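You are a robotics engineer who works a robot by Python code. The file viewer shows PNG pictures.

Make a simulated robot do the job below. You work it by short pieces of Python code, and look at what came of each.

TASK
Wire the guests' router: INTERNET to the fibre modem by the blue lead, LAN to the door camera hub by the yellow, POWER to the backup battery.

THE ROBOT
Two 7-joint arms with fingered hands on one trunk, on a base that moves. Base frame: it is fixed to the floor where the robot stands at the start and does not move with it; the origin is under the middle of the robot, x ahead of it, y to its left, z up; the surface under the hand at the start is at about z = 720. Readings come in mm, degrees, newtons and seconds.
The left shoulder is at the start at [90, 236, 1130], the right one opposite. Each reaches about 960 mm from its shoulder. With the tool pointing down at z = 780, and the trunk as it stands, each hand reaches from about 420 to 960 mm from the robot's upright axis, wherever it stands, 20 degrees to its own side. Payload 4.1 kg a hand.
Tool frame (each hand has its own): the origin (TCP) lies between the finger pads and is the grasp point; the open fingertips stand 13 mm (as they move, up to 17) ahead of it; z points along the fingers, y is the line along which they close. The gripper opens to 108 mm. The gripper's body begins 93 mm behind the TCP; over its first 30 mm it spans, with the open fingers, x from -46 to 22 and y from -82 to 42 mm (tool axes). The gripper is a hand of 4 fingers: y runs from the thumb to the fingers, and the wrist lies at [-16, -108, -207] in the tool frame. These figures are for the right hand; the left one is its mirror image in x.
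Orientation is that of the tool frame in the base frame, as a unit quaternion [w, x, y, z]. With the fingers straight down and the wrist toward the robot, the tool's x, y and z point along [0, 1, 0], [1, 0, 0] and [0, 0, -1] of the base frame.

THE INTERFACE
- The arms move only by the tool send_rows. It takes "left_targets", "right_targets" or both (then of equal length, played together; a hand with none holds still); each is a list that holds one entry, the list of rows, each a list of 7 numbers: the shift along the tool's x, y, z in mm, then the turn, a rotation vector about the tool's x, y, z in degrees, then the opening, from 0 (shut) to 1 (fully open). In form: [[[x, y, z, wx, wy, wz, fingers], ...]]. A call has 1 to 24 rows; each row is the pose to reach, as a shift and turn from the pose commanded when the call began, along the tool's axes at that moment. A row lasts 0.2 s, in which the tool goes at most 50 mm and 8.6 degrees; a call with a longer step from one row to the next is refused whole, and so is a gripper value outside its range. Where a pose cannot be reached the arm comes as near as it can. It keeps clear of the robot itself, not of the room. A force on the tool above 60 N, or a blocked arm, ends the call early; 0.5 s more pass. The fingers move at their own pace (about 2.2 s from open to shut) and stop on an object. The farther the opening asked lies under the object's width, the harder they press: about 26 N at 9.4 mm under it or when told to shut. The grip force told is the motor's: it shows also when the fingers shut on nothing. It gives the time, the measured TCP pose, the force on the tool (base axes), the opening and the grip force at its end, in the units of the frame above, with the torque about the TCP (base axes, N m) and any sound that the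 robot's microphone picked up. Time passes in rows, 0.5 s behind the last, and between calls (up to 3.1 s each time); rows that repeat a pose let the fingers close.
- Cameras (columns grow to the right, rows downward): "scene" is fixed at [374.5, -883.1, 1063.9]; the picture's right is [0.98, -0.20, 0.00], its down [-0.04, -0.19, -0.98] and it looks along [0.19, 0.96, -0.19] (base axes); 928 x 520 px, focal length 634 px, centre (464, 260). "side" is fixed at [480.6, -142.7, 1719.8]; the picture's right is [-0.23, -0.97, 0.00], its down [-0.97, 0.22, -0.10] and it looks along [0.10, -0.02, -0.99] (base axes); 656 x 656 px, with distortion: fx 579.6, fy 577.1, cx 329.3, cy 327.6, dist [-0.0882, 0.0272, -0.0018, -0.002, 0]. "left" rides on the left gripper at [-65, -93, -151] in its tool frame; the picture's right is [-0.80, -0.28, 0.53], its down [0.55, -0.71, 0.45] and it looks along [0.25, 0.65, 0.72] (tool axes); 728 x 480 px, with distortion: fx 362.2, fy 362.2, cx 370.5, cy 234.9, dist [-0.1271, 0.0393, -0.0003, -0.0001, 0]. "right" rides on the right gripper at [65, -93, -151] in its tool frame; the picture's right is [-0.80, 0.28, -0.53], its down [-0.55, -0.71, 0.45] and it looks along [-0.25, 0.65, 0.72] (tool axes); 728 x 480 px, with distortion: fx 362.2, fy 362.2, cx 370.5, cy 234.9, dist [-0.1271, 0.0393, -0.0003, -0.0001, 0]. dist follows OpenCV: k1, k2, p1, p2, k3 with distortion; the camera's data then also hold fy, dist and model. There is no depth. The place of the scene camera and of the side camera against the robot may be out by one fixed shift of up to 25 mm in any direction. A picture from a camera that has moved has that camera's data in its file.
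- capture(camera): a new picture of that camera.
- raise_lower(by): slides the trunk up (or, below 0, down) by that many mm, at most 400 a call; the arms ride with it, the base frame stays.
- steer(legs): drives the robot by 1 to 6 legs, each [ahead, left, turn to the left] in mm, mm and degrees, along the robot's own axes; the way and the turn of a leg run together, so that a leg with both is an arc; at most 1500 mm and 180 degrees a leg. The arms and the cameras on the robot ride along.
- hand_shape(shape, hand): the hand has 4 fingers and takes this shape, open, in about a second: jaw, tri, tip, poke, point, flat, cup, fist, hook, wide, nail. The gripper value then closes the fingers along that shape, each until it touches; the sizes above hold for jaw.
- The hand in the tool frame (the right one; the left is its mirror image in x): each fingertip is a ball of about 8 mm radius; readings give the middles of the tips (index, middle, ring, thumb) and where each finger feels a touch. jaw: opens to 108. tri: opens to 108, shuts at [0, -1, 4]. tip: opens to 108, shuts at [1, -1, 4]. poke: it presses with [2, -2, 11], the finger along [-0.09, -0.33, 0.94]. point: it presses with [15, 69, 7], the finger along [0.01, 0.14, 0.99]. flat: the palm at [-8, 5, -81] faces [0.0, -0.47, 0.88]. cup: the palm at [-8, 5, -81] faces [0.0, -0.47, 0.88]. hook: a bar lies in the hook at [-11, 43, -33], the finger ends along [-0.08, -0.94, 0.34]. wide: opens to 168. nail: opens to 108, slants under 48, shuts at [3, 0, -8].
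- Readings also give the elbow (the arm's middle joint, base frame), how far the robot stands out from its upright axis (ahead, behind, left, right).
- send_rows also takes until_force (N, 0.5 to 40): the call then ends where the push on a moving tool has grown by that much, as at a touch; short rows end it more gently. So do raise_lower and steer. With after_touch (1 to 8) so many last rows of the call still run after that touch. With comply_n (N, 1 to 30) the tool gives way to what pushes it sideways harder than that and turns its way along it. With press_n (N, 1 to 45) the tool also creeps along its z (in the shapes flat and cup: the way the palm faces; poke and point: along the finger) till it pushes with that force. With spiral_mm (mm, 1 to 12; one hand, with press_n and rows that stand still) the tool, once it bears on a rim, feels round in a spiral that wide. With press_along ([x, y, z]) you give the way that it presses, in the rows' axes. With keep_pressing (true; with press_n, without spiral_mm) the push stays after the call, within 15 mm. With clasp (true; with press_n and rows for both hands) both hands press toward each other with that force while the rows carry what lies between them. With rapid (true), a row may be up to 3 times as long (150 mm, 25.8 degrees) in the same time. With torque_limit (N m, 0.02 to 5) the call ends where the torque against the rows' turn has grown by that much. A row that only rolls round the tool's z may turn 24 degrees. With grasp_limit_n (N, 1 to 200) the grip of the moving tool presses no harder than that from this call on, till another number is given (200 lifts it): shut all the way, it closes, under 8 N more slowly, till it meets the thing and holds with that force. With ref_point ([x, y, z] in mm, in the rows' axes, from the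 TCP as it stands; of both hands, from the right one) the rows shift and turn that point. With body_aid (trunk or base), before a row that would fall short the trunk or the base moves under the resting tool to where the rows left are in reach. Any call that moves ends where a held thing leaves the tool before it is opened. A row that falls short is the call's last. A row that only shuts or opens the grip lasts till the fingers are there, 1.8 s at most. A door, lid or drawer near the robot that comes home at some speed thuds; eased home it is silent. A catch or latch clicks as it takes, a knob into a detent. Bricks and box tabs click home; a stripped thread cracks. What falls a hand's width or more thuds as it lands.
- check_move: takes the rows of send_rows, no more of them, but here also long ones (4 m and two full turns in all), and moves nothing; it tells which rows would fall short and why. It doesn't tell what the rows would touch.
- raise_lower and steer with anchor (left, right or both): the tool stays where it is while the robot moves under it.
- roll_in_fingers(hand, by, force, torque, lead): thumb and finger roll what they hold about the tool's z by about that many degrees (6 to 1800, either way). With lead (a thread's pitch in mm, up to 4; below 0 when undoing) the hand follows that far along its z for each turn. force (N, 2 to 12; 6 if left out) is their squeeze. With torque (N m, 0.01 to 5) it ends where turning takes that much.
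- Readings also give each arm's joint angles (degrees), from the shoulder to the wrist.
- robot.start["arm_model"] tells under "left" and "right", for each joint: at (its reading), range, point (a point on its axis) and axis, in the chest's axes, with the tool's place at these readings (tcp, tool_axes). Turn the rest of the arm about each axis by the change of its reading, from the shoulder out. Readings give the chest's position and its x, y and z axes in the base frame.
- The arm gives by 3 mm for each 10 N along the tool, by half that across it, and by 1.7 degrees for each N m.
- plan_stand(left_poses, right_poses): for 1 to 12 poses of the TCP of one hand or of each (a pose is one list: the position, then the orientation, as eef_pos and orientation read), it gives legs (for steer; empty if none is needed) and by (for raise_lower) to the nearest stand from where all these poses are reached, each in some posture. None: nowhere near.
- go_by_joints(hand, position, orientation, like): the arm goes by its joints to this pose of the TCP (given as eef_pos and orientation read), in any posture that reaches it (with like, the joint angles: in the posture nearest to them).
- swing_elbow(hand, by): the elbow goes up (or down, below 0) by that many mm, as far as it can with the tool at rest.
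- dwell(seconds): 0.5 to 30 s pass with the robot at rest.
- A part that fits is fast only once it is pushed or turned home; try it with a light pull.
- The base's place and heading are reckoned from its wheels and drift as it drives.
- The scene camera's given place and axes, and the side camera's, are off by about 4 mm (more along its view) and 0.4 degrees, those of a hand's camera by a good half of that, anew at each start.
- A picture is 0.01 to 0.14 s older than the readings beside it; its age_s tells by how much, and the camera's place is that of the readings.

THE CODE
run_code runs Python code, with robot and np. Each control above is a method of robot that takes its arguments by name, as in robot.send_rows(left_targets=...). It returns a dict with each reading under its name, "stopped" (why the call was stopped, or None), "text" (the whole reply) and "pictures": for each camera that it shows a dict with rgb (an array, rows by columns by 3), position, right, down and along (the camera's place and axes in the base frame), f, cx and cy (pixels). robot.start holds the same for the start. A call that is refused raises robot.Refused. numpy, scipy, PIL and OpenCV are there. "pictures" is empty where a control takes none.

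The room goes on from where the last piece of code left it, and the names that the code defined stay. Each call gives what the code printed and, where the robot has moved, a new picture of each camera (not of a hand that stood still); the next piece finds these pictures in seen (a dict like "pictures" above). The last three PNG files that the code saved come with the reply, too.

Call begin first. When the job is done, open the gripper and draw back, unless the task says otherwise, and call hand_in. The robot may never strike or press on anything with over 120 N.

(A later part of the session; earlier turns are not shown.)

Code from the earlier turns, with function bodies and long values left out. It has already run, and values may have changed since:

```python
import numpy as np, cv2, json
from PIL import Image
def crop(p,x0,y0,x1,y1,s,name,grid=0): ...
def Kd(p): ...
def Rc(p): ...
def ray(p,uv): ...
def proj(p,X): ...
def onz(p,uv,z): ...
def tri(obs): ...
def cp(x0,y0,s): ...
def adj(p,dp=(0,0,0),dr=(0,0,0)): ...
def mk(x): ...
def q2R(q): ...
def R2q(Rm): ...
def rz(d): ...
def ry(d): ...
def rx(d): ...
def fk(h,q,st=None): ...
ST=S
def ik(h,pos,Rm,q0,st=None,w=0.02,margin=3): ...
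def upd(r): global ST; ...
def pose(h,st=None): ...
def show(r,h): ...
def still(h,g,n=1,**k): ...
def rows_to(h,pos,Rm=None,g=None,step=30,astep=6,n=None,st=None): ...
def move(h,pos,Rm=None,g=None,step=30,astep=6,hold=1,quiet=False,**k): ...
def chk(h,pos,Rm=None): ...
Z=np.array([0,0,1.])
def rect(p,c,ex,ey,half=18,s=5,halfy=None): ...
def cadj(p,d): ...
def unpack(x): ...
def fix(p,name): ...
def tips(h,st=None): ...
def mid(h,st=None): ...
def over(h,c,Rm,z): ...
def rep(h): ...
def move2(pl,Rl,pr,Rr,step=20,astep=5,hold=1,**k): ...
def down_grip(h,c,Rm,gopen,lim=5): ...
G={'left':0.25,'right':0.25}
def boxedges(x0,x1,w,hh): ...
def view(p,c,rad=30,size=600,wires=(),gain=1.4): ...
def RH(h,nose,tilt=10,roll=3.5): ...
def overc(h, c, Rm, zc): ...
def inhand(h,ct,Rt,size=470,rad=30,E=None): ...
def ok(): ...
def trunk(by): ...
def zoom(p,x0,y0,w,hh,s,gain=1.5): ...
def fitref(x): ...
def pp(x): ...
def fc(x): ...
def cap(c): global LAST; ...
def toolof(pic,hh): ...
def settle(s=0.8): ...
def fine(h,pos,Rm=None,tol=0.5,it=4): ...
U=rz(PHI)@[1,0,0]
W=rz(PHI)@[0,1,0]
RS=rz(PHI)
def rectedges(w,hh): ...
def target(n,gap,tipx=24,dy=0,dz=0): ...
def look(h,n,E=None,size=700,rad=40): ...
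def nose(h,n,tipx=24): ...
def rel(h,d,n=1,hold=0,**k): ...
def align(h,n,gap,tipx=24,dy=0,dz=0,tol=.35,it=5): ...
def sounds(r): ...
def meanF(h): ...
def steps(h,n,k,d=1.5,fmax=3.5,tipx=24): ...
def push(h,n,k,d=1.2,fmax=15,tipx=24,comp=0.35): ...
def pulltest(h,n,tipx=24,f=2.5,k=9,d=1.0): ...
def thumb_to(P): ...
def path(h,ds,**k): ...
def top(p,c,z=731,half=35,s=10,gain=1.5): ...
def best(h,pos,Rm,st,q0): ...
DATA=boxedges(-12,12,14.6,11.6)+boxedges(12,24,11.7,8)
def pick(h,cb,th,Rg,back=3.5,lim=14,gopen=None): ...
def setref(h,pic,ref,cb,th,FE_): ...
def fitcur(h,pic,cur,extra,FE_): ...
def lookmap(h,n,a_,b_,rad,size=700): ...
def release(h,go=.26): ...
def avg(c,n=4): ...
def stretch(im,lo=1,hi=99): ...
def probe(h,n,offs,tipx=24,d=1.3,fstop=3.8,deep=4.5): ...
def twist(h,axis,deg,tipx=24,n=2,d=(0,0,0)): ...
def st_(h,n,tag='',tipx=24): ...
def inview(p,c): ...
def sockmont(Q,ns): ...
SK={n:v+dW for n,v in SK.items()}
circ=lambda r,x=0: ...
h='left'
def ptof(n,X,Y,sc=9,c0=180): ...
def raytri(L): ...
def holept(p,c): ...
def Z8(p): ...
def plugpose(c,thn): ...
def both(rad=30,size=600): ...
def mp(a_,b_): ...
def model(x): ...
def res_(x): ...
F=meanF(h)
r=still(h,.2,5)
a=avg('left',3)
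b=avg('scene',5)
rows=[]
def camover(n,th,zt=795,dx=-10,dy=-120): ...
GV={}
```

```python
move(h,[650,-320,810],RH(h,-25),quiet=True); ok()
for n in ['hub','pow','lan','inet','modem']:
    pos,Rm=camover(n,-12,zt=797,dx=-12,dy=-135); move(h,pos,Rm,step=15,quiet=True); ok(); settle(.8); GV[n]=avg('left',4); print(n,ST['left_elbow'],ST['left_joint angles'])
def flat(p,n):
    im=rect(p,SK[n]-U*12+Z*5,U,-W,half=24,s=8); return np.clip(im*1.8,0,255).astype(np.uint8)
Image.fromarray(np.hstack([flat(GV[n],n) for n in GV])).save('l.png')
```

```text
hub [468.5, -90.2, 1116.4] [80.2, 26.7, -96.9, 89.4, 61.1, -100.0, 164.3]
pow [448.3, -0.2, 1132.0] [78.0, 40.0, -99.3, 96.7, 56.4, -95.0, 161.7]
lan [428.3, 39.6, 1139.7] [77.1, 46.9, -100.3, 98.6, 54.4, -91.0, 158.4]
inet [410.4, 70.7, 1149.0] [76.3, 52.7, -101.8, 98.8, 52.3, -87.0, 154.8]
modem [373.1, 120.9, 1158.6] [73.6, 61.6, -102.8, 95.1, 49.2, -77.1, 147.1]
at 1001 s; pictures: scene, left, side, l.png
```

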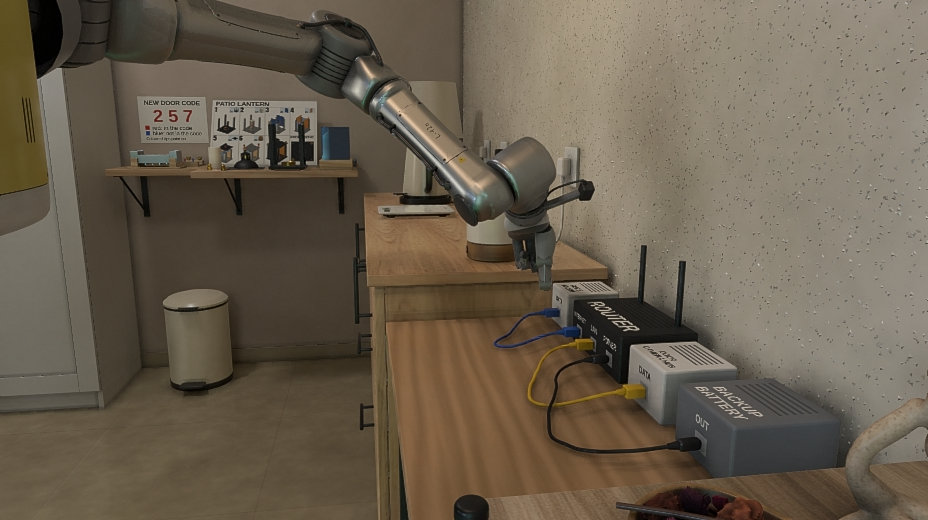

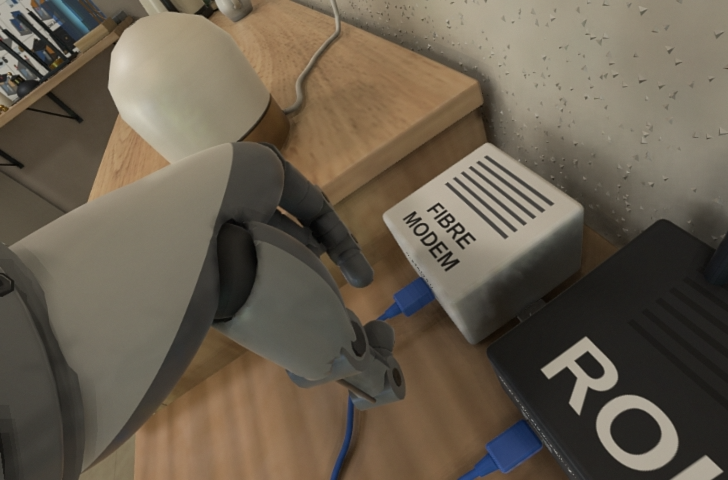

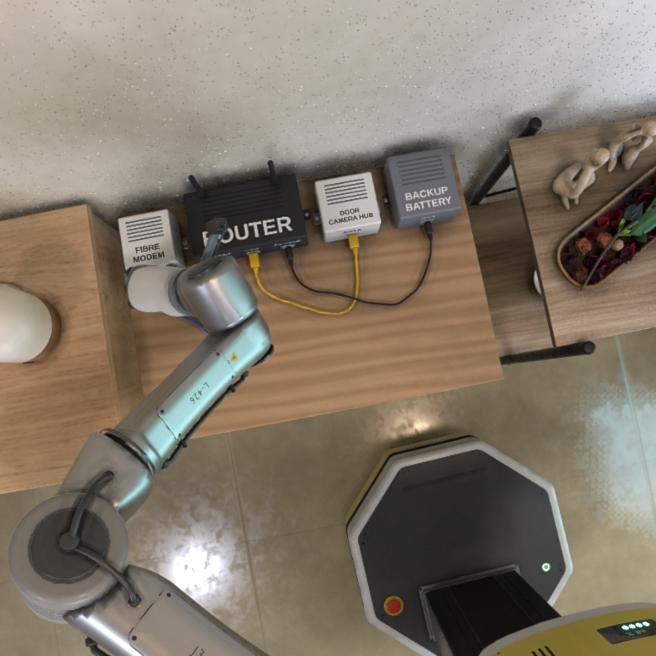

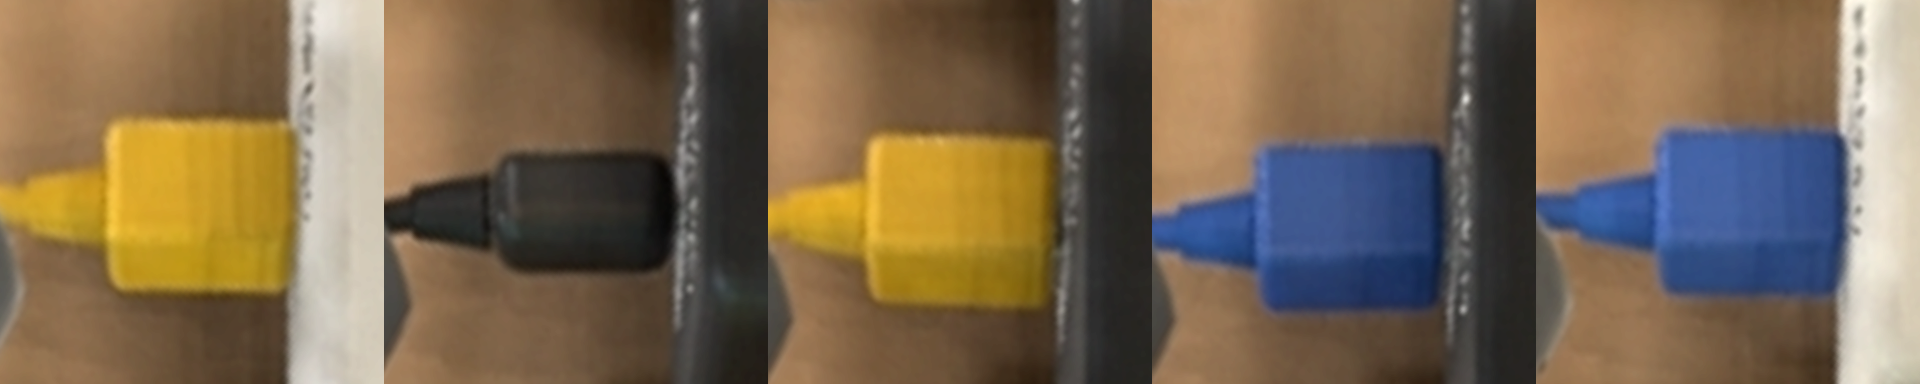

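```python
Rp=RH(h,-2.39); G[h]=.11; still(h,.11,5); rep(h)
def behind(n,x,z,dy=-.8): return overc(h,SK[n]-U*x+W*dy,Rp,z)
print(chk(h,behind('inet',38,744.5),Rp)); print(chk(h,behind('lan',38,744.5),Rp))
move(h,behind('inet',38,800),Rp,step=15); ok()
move(h,behind('inet',38,764),Rp,step=6); ok(); settle(1.0); print(tips(h),ST['left_joint angles'])
a=avg('left',2)
def marks(p,pts,c,rad=40,size=700):
    w=[([(np.array([-2,0,0.]),np.array([2,0,0.])),(np.array([0,-2,0.]),np.array([0,2,0.])),(np.array([0,0,0.]),np.array([0,0,-20.]))],q,RS) for q in pts]
    return view(p,c,rad=rad,size=size,wires=w+[(DATA,SK[nn]-U*13,RS)],gain=1.7)[0]
nn='inet'; T=tips(h)
Image.fromarray(np.hstack([marks(p,[T[0],T[3]],SK[nn]-U*25+Z*5) for p in (a,avg('scene',3))])).save('l.png')
```

```text
t 1003.0 stop None pos [703.7, 63.3, 796.2] F [-0.7, -0.2, -0.2] M [0.02, 0.02, 0.0] w 12.3 gf 0.2
   tips [-3.8, 13.8, -6.8] [-0.2, -14.0, -8.5] touch None []
every row is in reach
left fingertips at the last pose, as now bent (base frame): [[695.0, -2.0, 745.0], [674.0, -21.0, 785.0], [655.0, -24.0, 791.0], [691.0, -29.0, 745.0]]
every row is in reach
left fingertips at the last pose, as now bent (base frame): [[693.0, -61.0, 745.0], [671.0, -81.0, 785.0], [653.0, -84.0, 791.0], [689.0, -89.0, 745.0]]
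t 1004.6 stop None pos [693.3, -14.8, 791.2] F [-0.3, -0.3, -0.1] M [0.0, 0.0, 0.0] w 12.3 gf 0.1
   err [-0.39  0.53  0.94] [0.29 0.03 0.09]
t 1006.2 stop None pos [691.9, -14.7, 757.9] F [-0.9, 0.6, -0.2] M [-0.02, 0.01, 0.04] w 12.3 gf 0.2
   err [ 1.01  0.43 -1.76] [-0.15 -0.19 -0.18]
[[694.9   -1.4  766.21]
 [673.44 -20.7  806.7 ]
 [654.67 -23.73 812.18]
 [689.99 -29.05 765.5 ]] [72.8, 50.2, -102.3, 92.1, 55.1, -87.0, 160.1]
at 1007 s; pictures: scene, left, side, l.png
```

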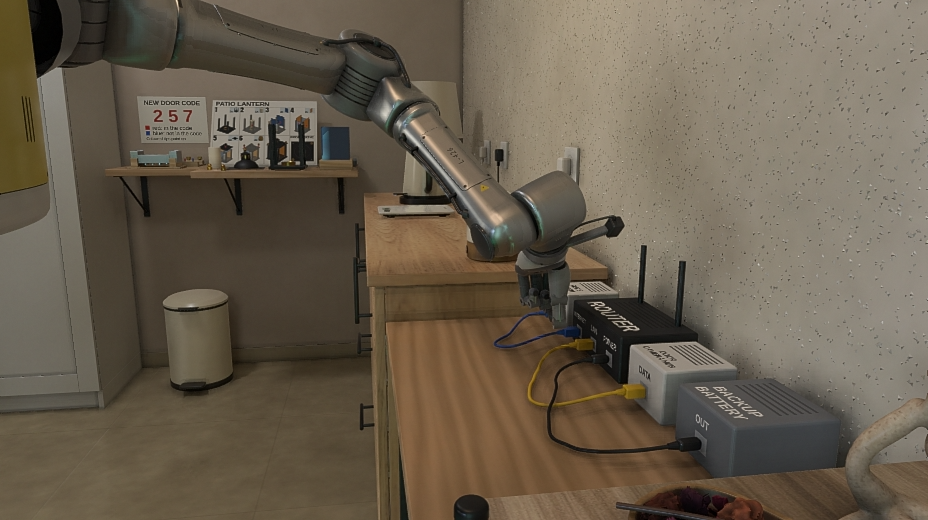

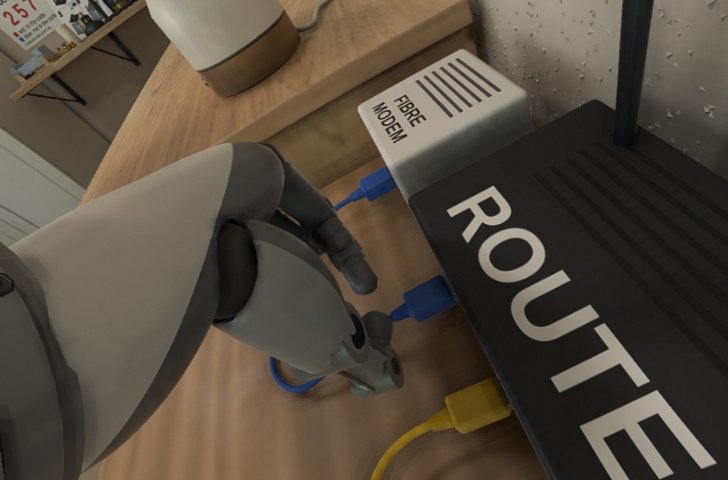

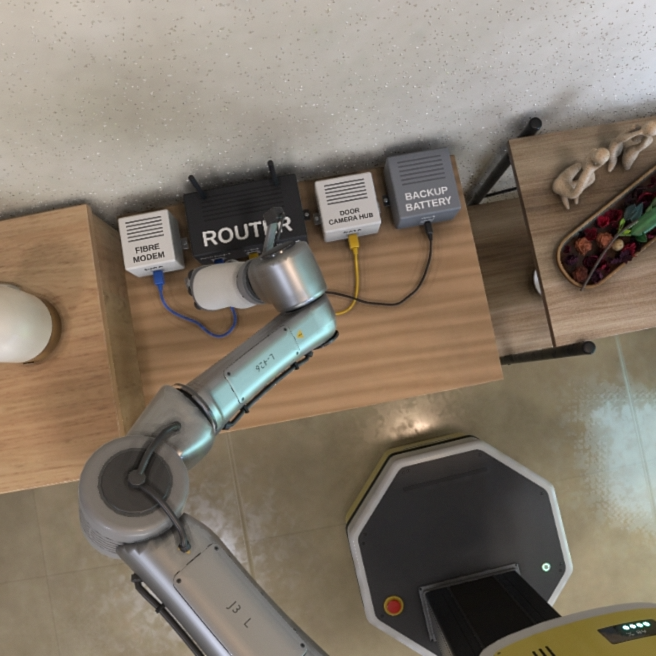

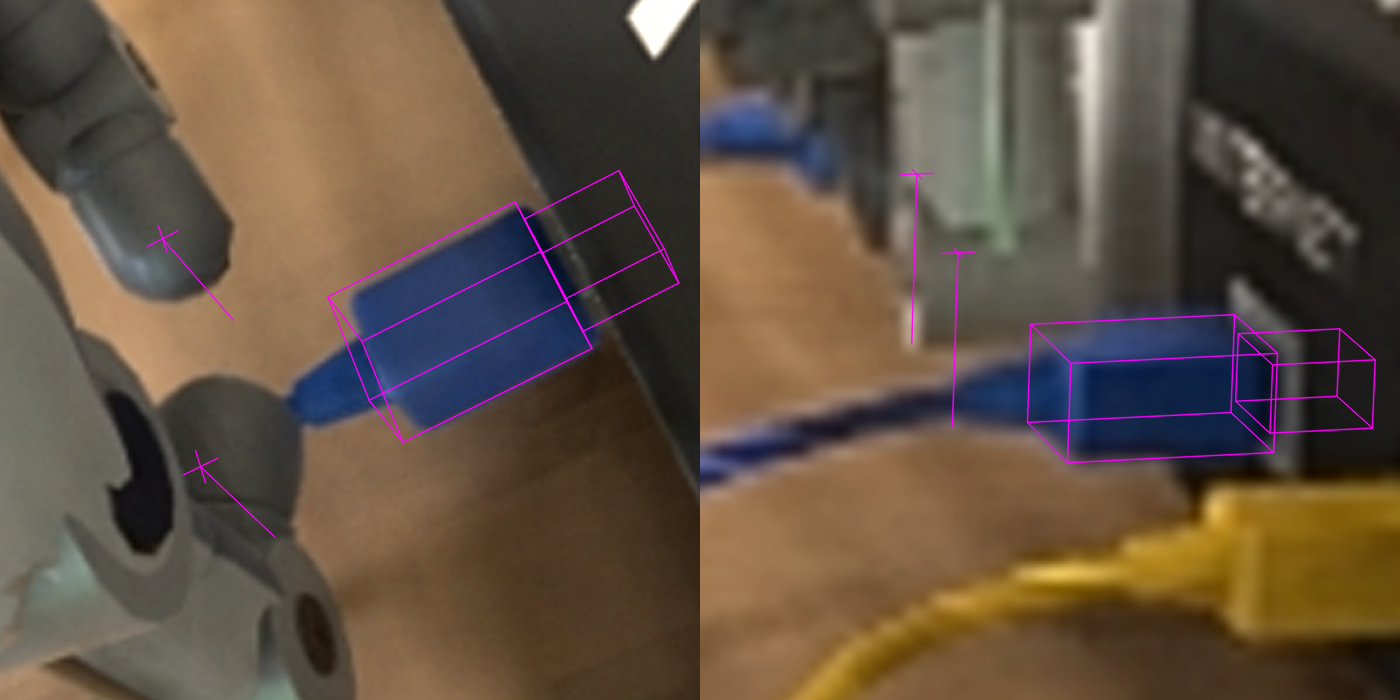

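```python
def seat(n,fmax=13):
    move(h,behind(n,38,744.3),Rp,step=4,quiet=True); ok(); settle(.9); rep(h); print(meanF(h))
    for i in range(22):
        F=meanF(h); lat=np.clip(F[1]*.3,-.7,.7)*(abs(F[1])>.7)
        r=rel(h,U*(1.5 if -F[0]<.8 else 1.0)+W*lat,n=2); s=sounds(r); st=r['stopped']; r2=settle(.9); F=meanF(h); T=tips(h); m=(T[0]+T[3])/2-SK[n]
        print(np.round([m@U,m@W,m[2]],1),'F',F,'w',ST[h+'_width'],'gf',ST[h+'_finger_force'],st,s+sounds(r2))
        if st or -F[0]>fmax or abs(F[2])>5 or m@U>-24: break
    rep(h)
seat('inet')
a=avg('left',2); T=tips(h)
Image.fromarray(np.hstack([marks(p,[T[0],T[3]],SK[nn]-U*25+Z*5) for p in (a,avg('scene',3))])).save('l.png')
```

```text
t 1009.6 stop None pos [694.1, -12.8, 735.8] F [0.3, 0.1, -0.4] M [-0.04, 0.03, 0.02] w 12.3 gf 0.1
   tips [-3.8, 13.8, -6.8] [-0.2, -14.0, -8.5] touch None []
[-0.01  0.04  0.06]
[-35.8  -0.9   0.8] F [0.01 0.06 0.08] w 12.3 gf 0.2 None []
[-34.5   1.    0.4] F [-0.13  0.15  0.28] w 12.3 gf 0.0 None []
[-32.6  -0.6  -0.4] F [-0.01 -0.12 -0.03] w 12.3 gf 0.1 None []
[-30.2   1.    1.2] F [ 0.11 -0.16 -0.06] w 12.3 gf 0.2 None []
[-28.8  -0.2  -0.6] F [ 0.17 -0.06 -0.35] w 12.3 gf 0.2 None []
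[-28.1   0.6   0.6] F [ 0.16 -0.39 -0.07] w 12.4 gf 0.0 None []
[-26.5   0.2   1.1] F [-0.9  -0.57  0.23] w 12.1 gf 0.0 None []
[-25.9   0.4  -0.1] F [-0.98 -0.42 -0.22] w 13.0 gf 0.1 None []
[-24.1   0.4  -0.9] F [-1.5   0.28  0.15] w 10.9 gf 0.1 None []
[-24.3  -0.6   1.7] F [-1.54  0.11 -0.01] w 11.3 gf 0.1 None []
[-23.9  -0.3   0.4] F [-1.68 -0.46 -0.71] w 13.1 gf 0.0 None []
t 1027.2 stop None pos [707.4, -13.7, 735.8] F [-1.0, -0.7, -0.6] M [0.0, -0.03, 0.02] w 13.1 gf 0.0
   tips [-2.3, 13.5, -7.4] [-1.4, -14.9, -9.1] touch [[-1.8, 7.6, -8.4], None, None, [-0.7, -7.0, -9.3]] []
at 1027 s; pictures: scene, left, side, l.png
```

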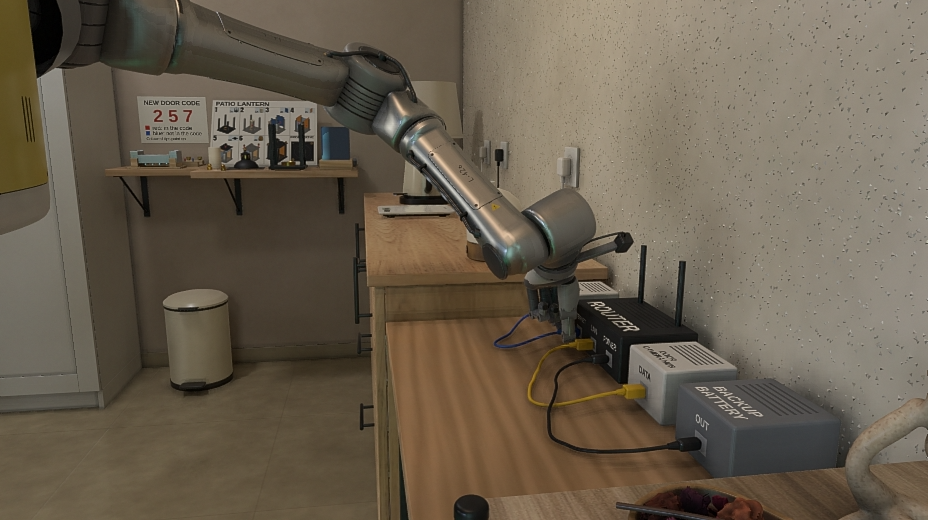

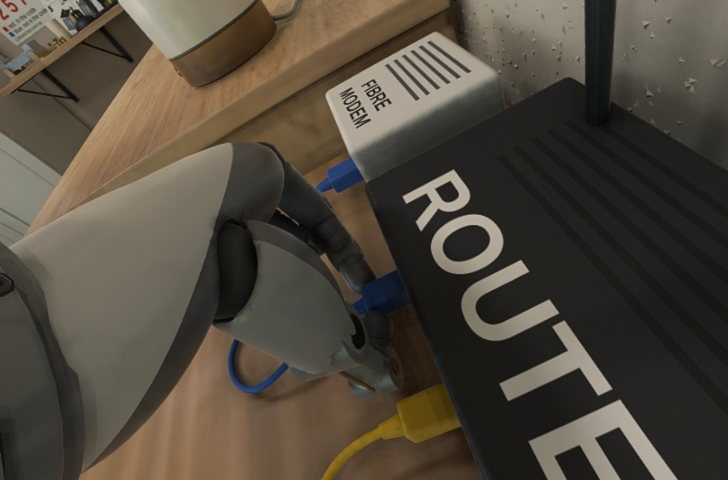

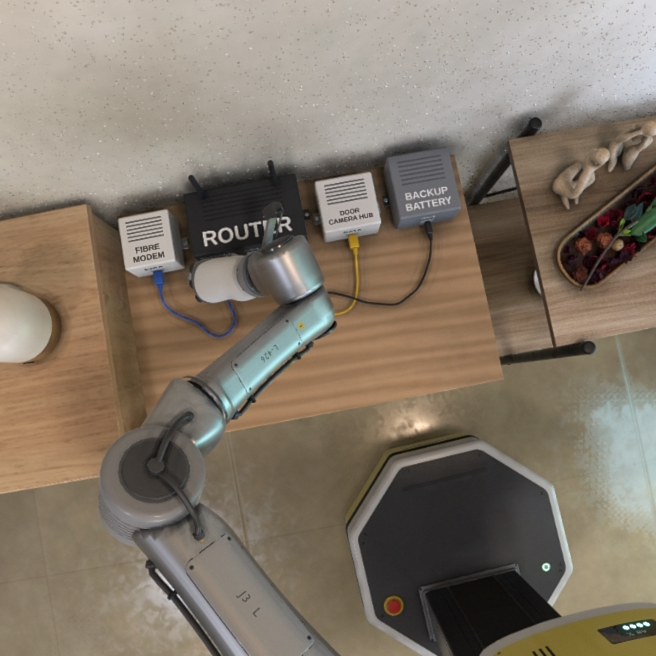

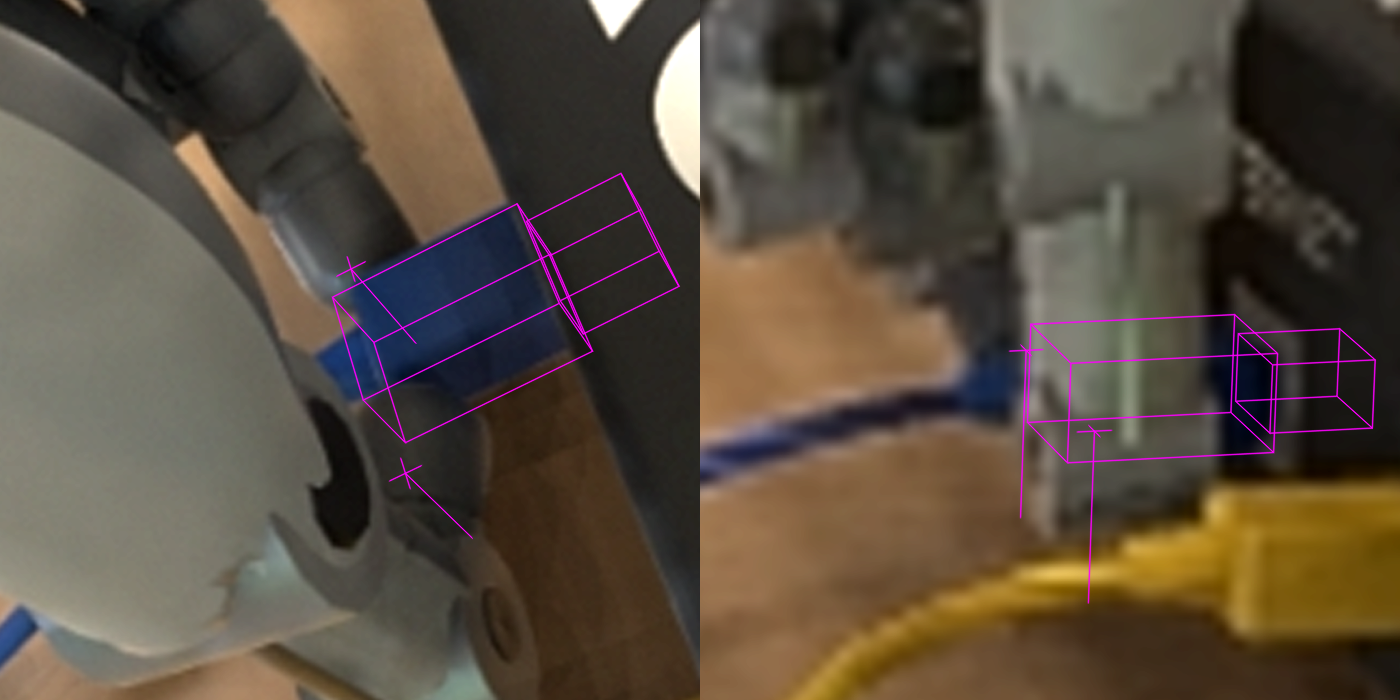

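```python
G[h]=.16; still(h,.16,4); print(meanF(h))
rel(h,U*7,n=4); settle(.8); rep(h); print(meanF(h))
still(h,0,8,grasp_limit_n=5); G[h]=0; rep(h); print(meanF(h))
still(h,0,5,grasp_limit_n=28); rep(h); print(meanF(h))
def seatpush(n,fmax=13.5):
    for i in range(10):
        F=meanF(h); lat=np.clip(F[1:]*.3,-.7,.7)*(np.abs(F[1:])>.7)
        r=rel(h,U*1.0+W*lat[0]+Z*lat[1],n=2); s=sounds(r); st=r['stopped']; r2=settle(1.0); F=meanF(h); T=tips(h); m=(T[0]+T[3])/2-SK[n]
        print(np.round([m@U,m@W,m[2]],1),'F',F,'w',ST[h+'_width'],'gf',ST[h+'_finger_force'],st,s+sounds(r2))
        if st or -F[0]>fmax or abs(F[2])>5 or m@U>-11: break
seatpush('inet')
a=avg('left',2); T=tips(h)
Image.fromarray(np.hstack([marks(p,[T[0],T[3]],SK[nn]-U*25+Z*5) for p in (a,avg('scene',3))])).save('l.png')
```

```text
[-0.38 -0.27 -0.08]
t 1030.3 stop None pos [715.5, -15.7, 735.2] F [0.5, -0.2, -0.1] M [0.01, -0.01, 0.04] w 17.9 gf 0.0
   tips [-2.2, 16.6, -6.3] [-0.8, -17.4, -9.3] touch None []
[0.02 0.03 0.12]
t 1032.5 stop None pos [715.4, -15.7, 735.0] F [-1.4, -0.5, -0.5] M [0.05, -0.02, 0.02] w 11.9 gf 5.0
   tips [-3.1, 13.0, -8.4] [-0.8, -13.7, -9.7] touch [[-2.3, 7.3, -7.7], None, None, [-1.0, -8.9, -9.2]] []
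[-0.19 -0.07 -0.19]
t 1034.0 stop None pos [715.3, -15.8, 735.0] F [-1.6, -0.6, -0.3] M [0.0, -0.02, -0.06] w 9.4 gf 25.8
   tips [-2.3, 12.3, -8.5] [-1.7, -12.0, -9.6] touch [[-3.1, 8.3, -7.7], None, None, [-1.8, -6.8, -8.1]] []
[-0.84 -0.65  0.09]
[-15.2  -1.4   0.4] F [-3.17  0.02  0.39] w 9.9 gf 26.3 None []
[-14.9  -1.1   0.2] F [-6.72 -0.59  0.09] w 10.4 gf 26.8 None []
[-15.5  -0.7   0.4] F [-8.4  -1.38 -0.11] w 10.1 gf 25.8 None []
[-15.   -0.7   0.4] F [-9.46 -1.05 -0.09] w 10.0 gf 26.2 None []
[-14.5   2.    0.6] F [-11.34  -0.19   0.03] w 10.0 gf 26.1 None []
[-14.4   2.1   0.4] F [-12.84  -1.37   0.63] w 10.0 gf 26.4 None []
[-14.1   2.    0.5] F [-15.33  -0.17   0.31] w 10.0 gf 26.0 None []
at 1047 s; pictures: scene, left, side, l.png
```

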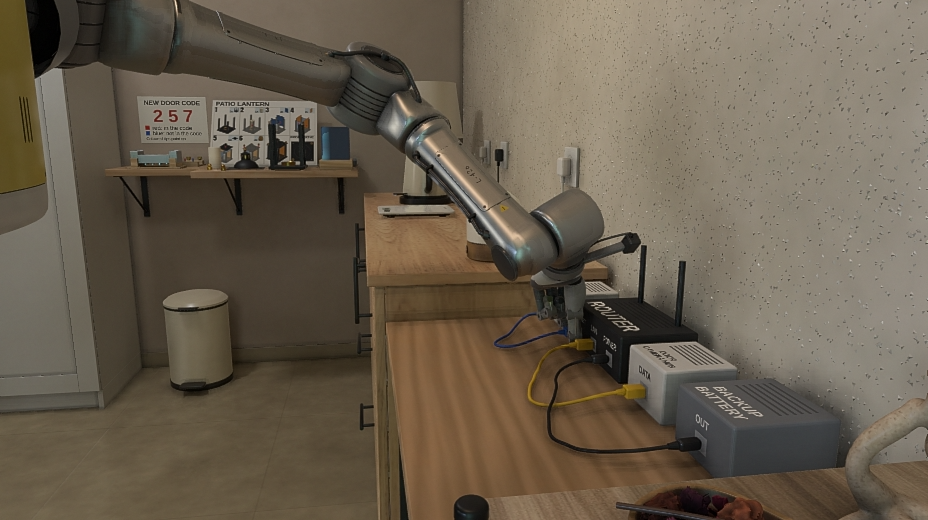

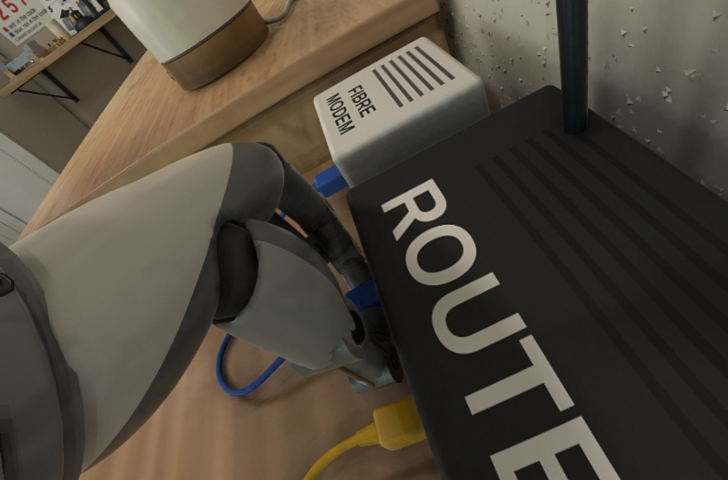

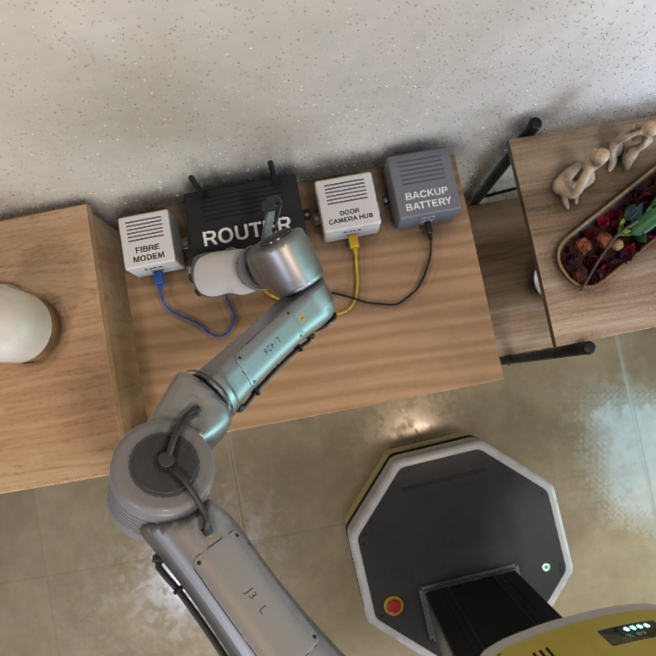

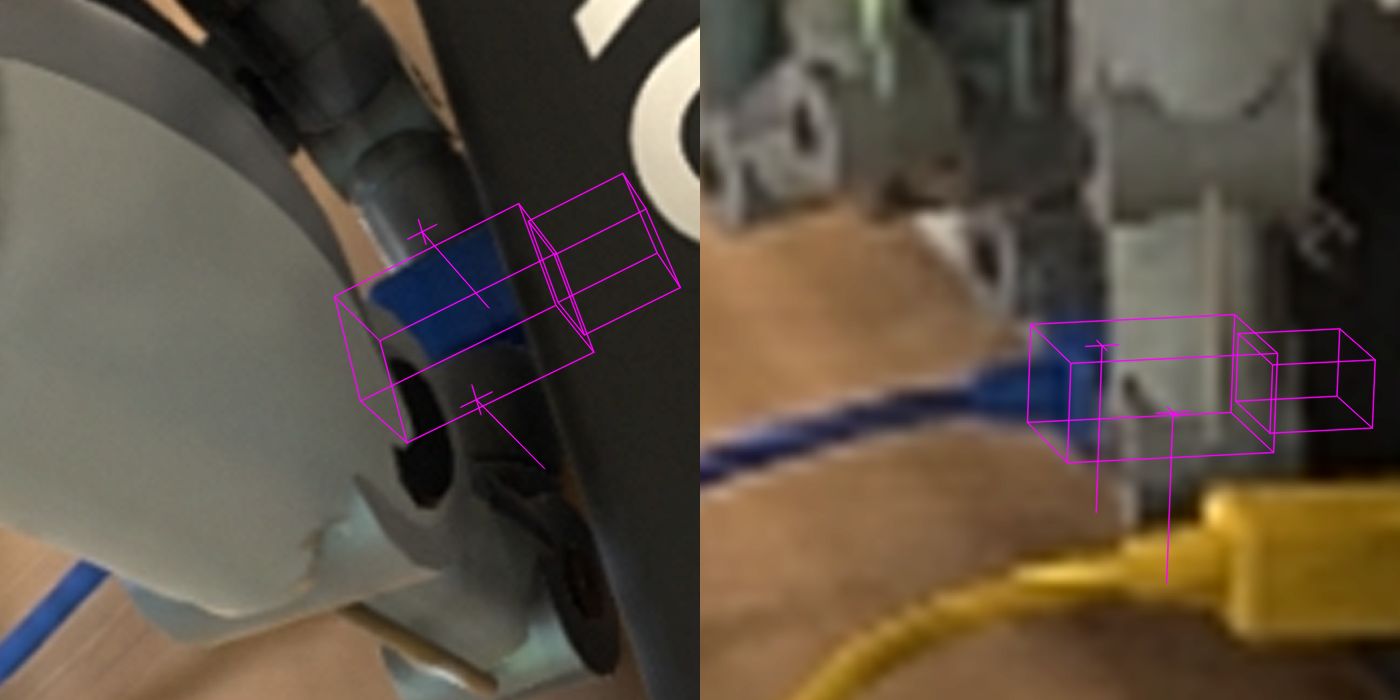

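```python
def unload():
    for i in range(8):
        F=meanF(h)
        if -F[0]<2.0: break
        rel(h,U*max(-2.5,min(-.6,F[0]*.25)),n=2); settle(1.0); print('unload',meanF(h),sounds(ST))
unload()
G[h]=.17; r=still(h,.17,5); rep(h); print(meanF(h))
rel(h,-U*6+Z*25,n=5); rep(h); ok()
rel(h,-U*8+Z*15,n=3); ok()
G[h]=.2; nn='lan'
move(h,behind('lan',24,783,dy=-.3),Rp,step=12); ok()
move(h,behind('lan',17,765,dy=-.3),Rp,step=5); ok(); settle(1.0)
a=avg('left',2); T=tips(h); print(T)
Image.fromarray(np.hstack([marks(p,[T[0],T[3]],SK[nn]-U*25+Z*5) for p in (a,avg('scene',3))])).save('l.png')
```

```text
unload [-10.72   0.48   0.89] []
unload [-4.34  0.57  0.  ] []
unload [-1.75  1.14 -0.11] []
t 1054.9 stop None pos [716.4, -14.4, 734.8] F [0.3, 0.2, -0.2] M [-0.01, -0.01, -0.01] w 19.6 gf 0.1
   tips [-2.0, 16.8, -7.6] [-1.1, -17.4, -8.9] touch None []
[-0.58  0.29  0.07]
t 1056.2 stop None pos [710.4, -15.6, 760.8] F [-0.2, 0.2, -0.5] M [-0.03, 0.01, 0.01] w 20.2 gf 0.1
   tips [-3.1, 17.3, -8.5] [-1.1, -17.4, -8.9] touch None []
t 1058.8 stop None pos [704.5, -74.6, 775.4] F [0.4, -0.1, -0.4] M [0.02, 0.0, 0.0] w 22.6 gf 0.1
   err [ 0.14  0.34 -1.31] [-0.32 -0.32  0.37]
t 1060.1 stop None pos [713.2, -73.4, 754.4] F [0.8, 0.1, -0.3] M [-0.02, -0.01, 0.0] w 22.6 gf 0.0
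   err [-1.17 -0.07  1.77] [ 0.32 -0.09 -0.25]
[[715.5  -56.49 765.26]
 [694.95 -79.3  803.48]
 [676.15 -83.39 810.39]
 [711.38 -93.21 763.23]]
at 1061 s; pictures: scene, left, side, l.png
```

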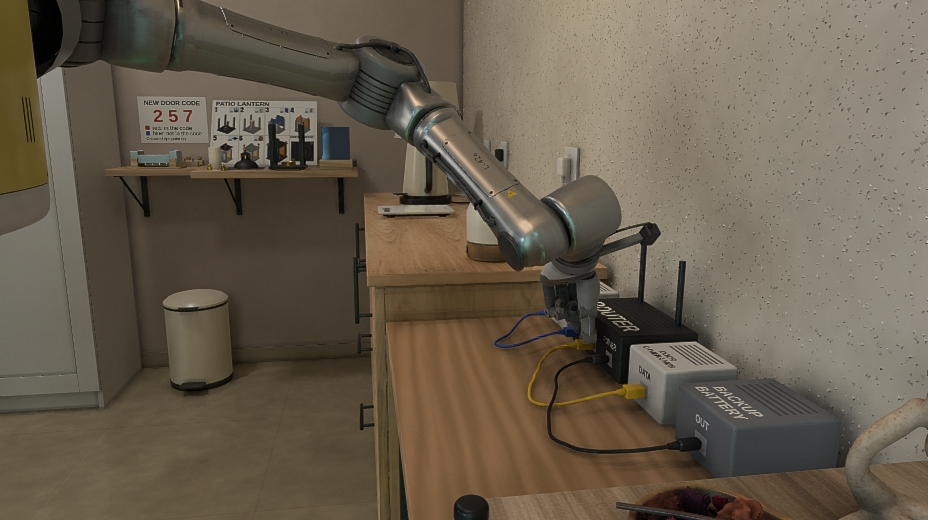

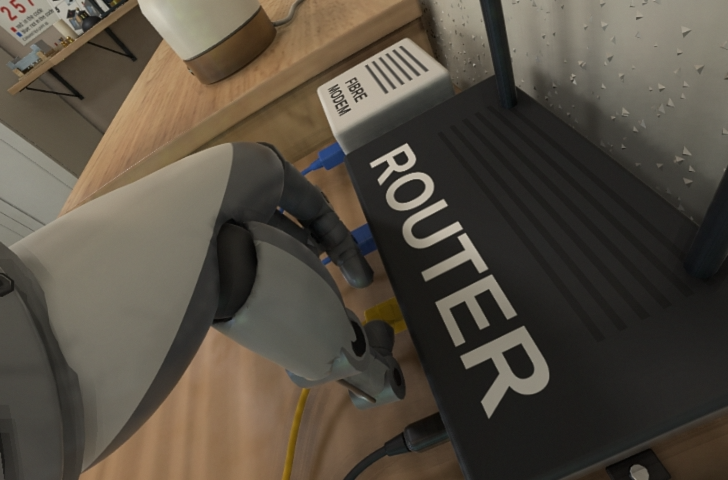

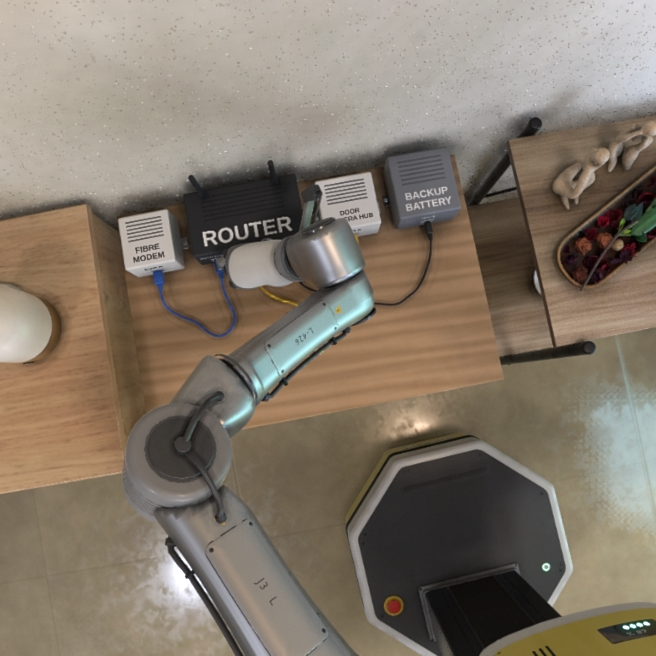

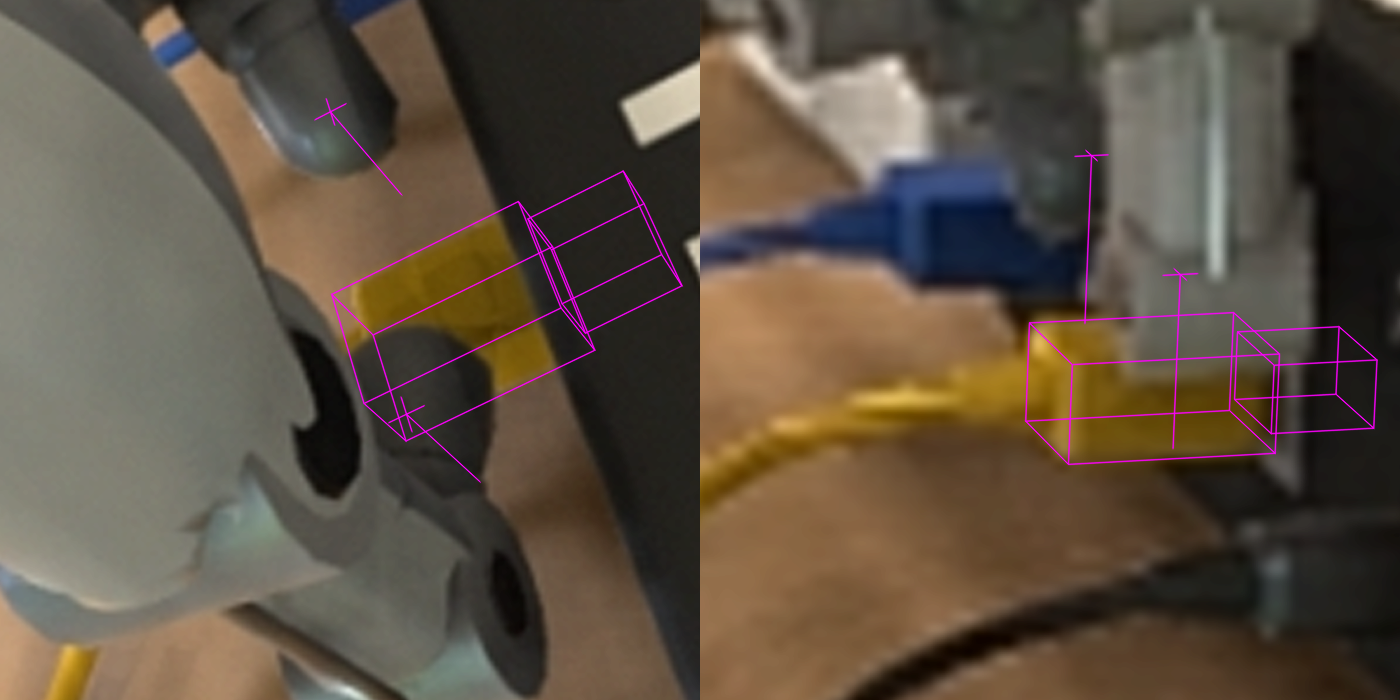

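```python
move(h,behind('lan',17,744.3,dy=-.3),Rp,step=3,quiet=True); ok(); settle(.9); rep(h); print(meanF(h))
still(h,0,8,grasp_limit_n=5); G[h]=0; rep(h); print(meanF(h))
still(h,0,5,grasp_limit_n=28); rep(h); print(meanF(h))
seatpush('lan',fmax=13.5)
unload()
G[h]=.17; r=still(h,.17,5); rep(h); print(meanF(h))
rel(h,-U*6+Z*25,n=5); rep(h); ok()
rel(h,-U*8+Z*25,n=3); ok()
GV2={}
for n in ['modem','inet','lan','pow','hub','bat']:
    pos,Rm=camover(n,-12,zt=797,dx=-12,dy=-135 if n!='bat' else -100)
    move(h,pos,Rm,step=15,quiet=True); ok(); settle(.8); GV2[n]=avg('left',4)
Image.fromarray(np.vstack([np.hstack([flat(GV2[n],n) for n in ns]) for ns in (['modem','inet','lan'],['pow','hub','bat'])])).save('l.png')
```

```text
t 1063.7 stop None pos [710.9, -73.8, 734.6] F [0.6, -0.1, -0.8] M [0.01, 0.0, -0.03] w 22.6 gf 0.0
   tips [-3.1, 17.3, -8.5] [-0.4, -19.6, -9.0] touch None []
[-0.12  0.27 -0.32]
t 1066.1 stop None pos [710.9, -74.0, 734.3] F [-0.6, 0.1, -0.2] M [-0.02, 0.0, 0.06] w 13.4 gf 4.7
   tips [-3.3, 13.5, -7.5] [-1.0, -14.0, -9.2] touch [[-3.4, 7.8, -9.2], None, None, [-0.4, -7.9, -8.8]] []
[-0.08 -0.13  0.15]
t 1067.6 stop None pos [710.9, -73.8, 734.2] F [0.0, -0.7, -0.6] M [0.0, 0.0, -0.01] w 11.4 gf 25.9
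   tips [-2.6, 12.0, -8.4] [-1.6, -13.4, -10.3] touch [[-3.1, 8.1, -9.3], None, None, [-2.4, -6.5, -9.2]] []
[-0.38 -0.44 -0.07]
[-17.7  -0.3  -0.1] F [-3.42 -0.63 -0.16] w 11.4 gf 25.7 None []
[-17.4  -0.2  -0.2] F [-6.6  -0.79  0.12] w 11.4 gf 25.8 None []
[-17.4  -0.2  -0.2] F [-6.55 -0.59 -0.12] w 11.4 gf 26.1 None []
[-17.4   0.2  -0.6] F [-8.98 -0.81 -0.15] w 11.4 gf 25.8 None []
[-15.7  -0.5   0.8] F [-11.33  -0.89   0.19] w 11.4 gf 26.2 None []
[-15.4  -0.6   0.8] F [-12.86  -1.26   0.91] w 11.4 gf 26.1 None []
[-15.1  -0.8   1. ] F [-15.7   -0.86   0.04] w 11.3 gf 25.9 None []
unload [-8.2  -0.73  0.48] []
unload [-4.53 -1.03  0.26] []
unload [-0.33  0.54 -0.19] []
t 1088.5 stop None pos [712.2, -73.0, 734.2] F [0.2, -0.2, -0.1] M [-0.01, -0.01, 0.01] w 19.4 gf 0.1
   tips [-1.8, 17.2, -7.7] [-0.7, -17.1, -9.1] touch None []
[-0.2   0.32  0.01]
t 1090.0 stop None pos [708.2, -74.3, 759.5] F [-0.4, -0.4, -0.8] M [0.02, 0.03, 0.0] w 20.1 gf 0.0
   tips [-1.8, 17.2, -7.7] [-1.0, -18.0, -9.2] touch None []
at 1108 s; pictures: scene, left, side, l.png
```

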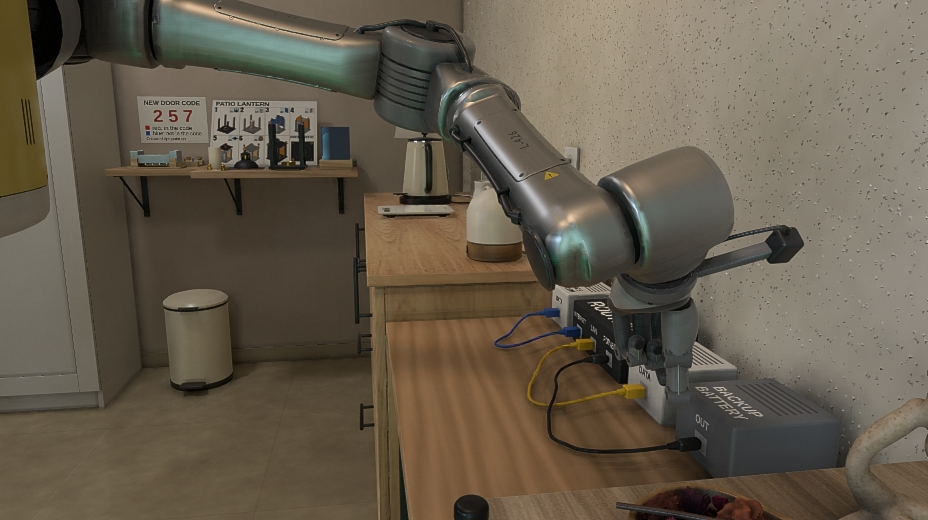

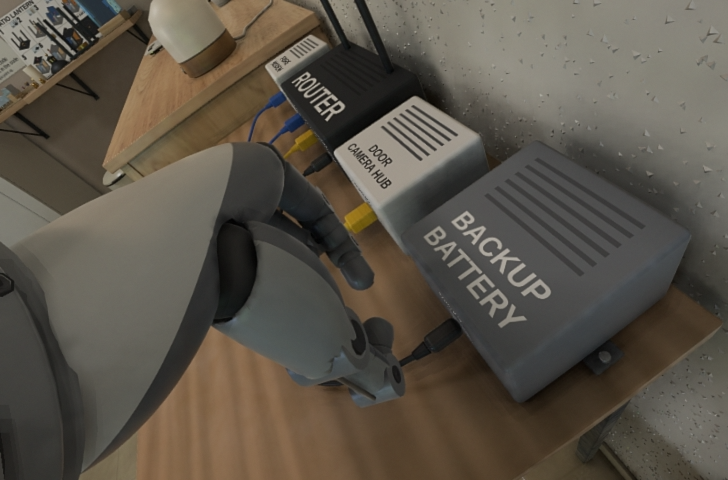

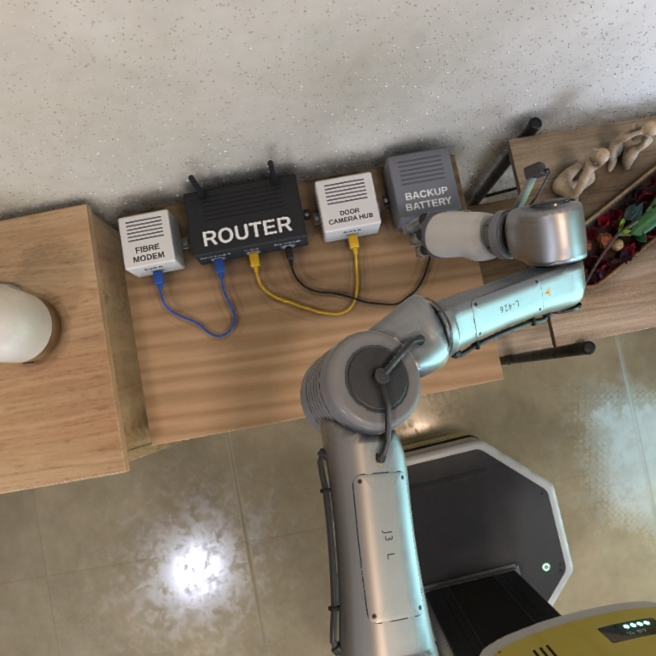

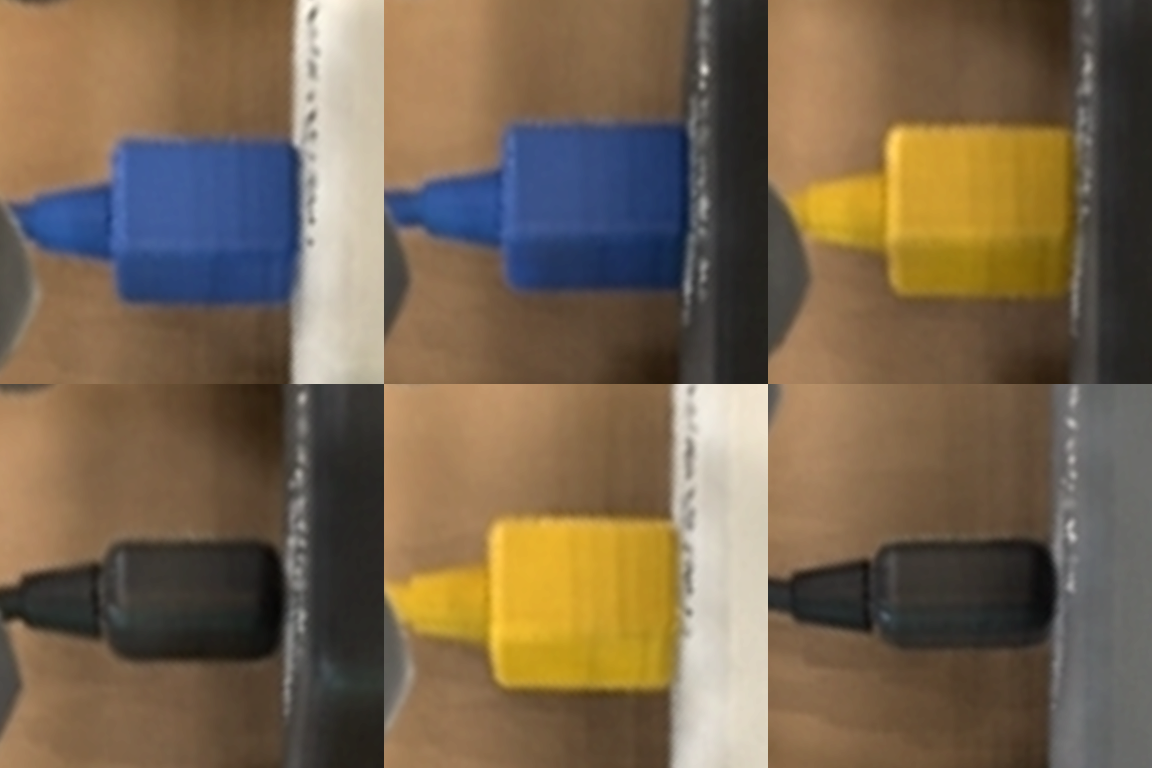

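```python
move(h,[640,-320,860],RH(h,-45),quiet=True); ok()
move(h,[570,-250,960],RH(h,-85),quiet=True); ok()
print(chk(h,[520,-60,1080],RH(h,-92,0,0)))
move(h,[520,-60,1080],RH(h,-92,0,0)); ok()
G['left']=G['right']=1
upd(robot.send_rows(left_targets=[[[0,0,0,0,0,0,1]]*8],right_targets=[[[0,0,0,0,0,0,1]]*8]))
r=upd(robot.dwell(seconds=3)); print(r['left_width'],r['right_width'],sounds(r))
a=avg('left',3); b=avg('scene',3); s_=avg('side',3)
im=[cv2.resize(b['rgb'][260:490,470:860],None,fx=3,fy=3,interpolation=cv2.INTER_CUBIC),cv2.resize(s_['rgb'][135:355,100:490],None,fx=3,fy=3,interpolation=cv2.INTER_CUBIC)]
Image.fromarray(np.vstack(im).astype(np.uint8)).save('l.png')
st0=robot.start['pictures']
Image.fromarray(np.hstack([st0['side']['rgb'],s_['rgb'].astype(np.uint8)])).save('m.png')
```

```text
every row is in reach
left fingertips at the last pose, as now bent (base frame): [[537.0, -63.0, 1089.0], [516.0, -52.0, 1132.0], [513.0, -34.0, 1141.0], [502.0, -61.0, 1090.0]]
t 1114.5 stop None pos [519.5, -60.0, 1080.0] F [-0.5, 0.9, 0.6] M [0.02, -0.03, 0.02] w 20.2 gf 0.0
   err [0.5 0.  0. ] [ 0.08 -0.08  0.27]
100.6 101.5 []
at 1129 s; pictures: scene, right, left, side, l.png, m.png
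```

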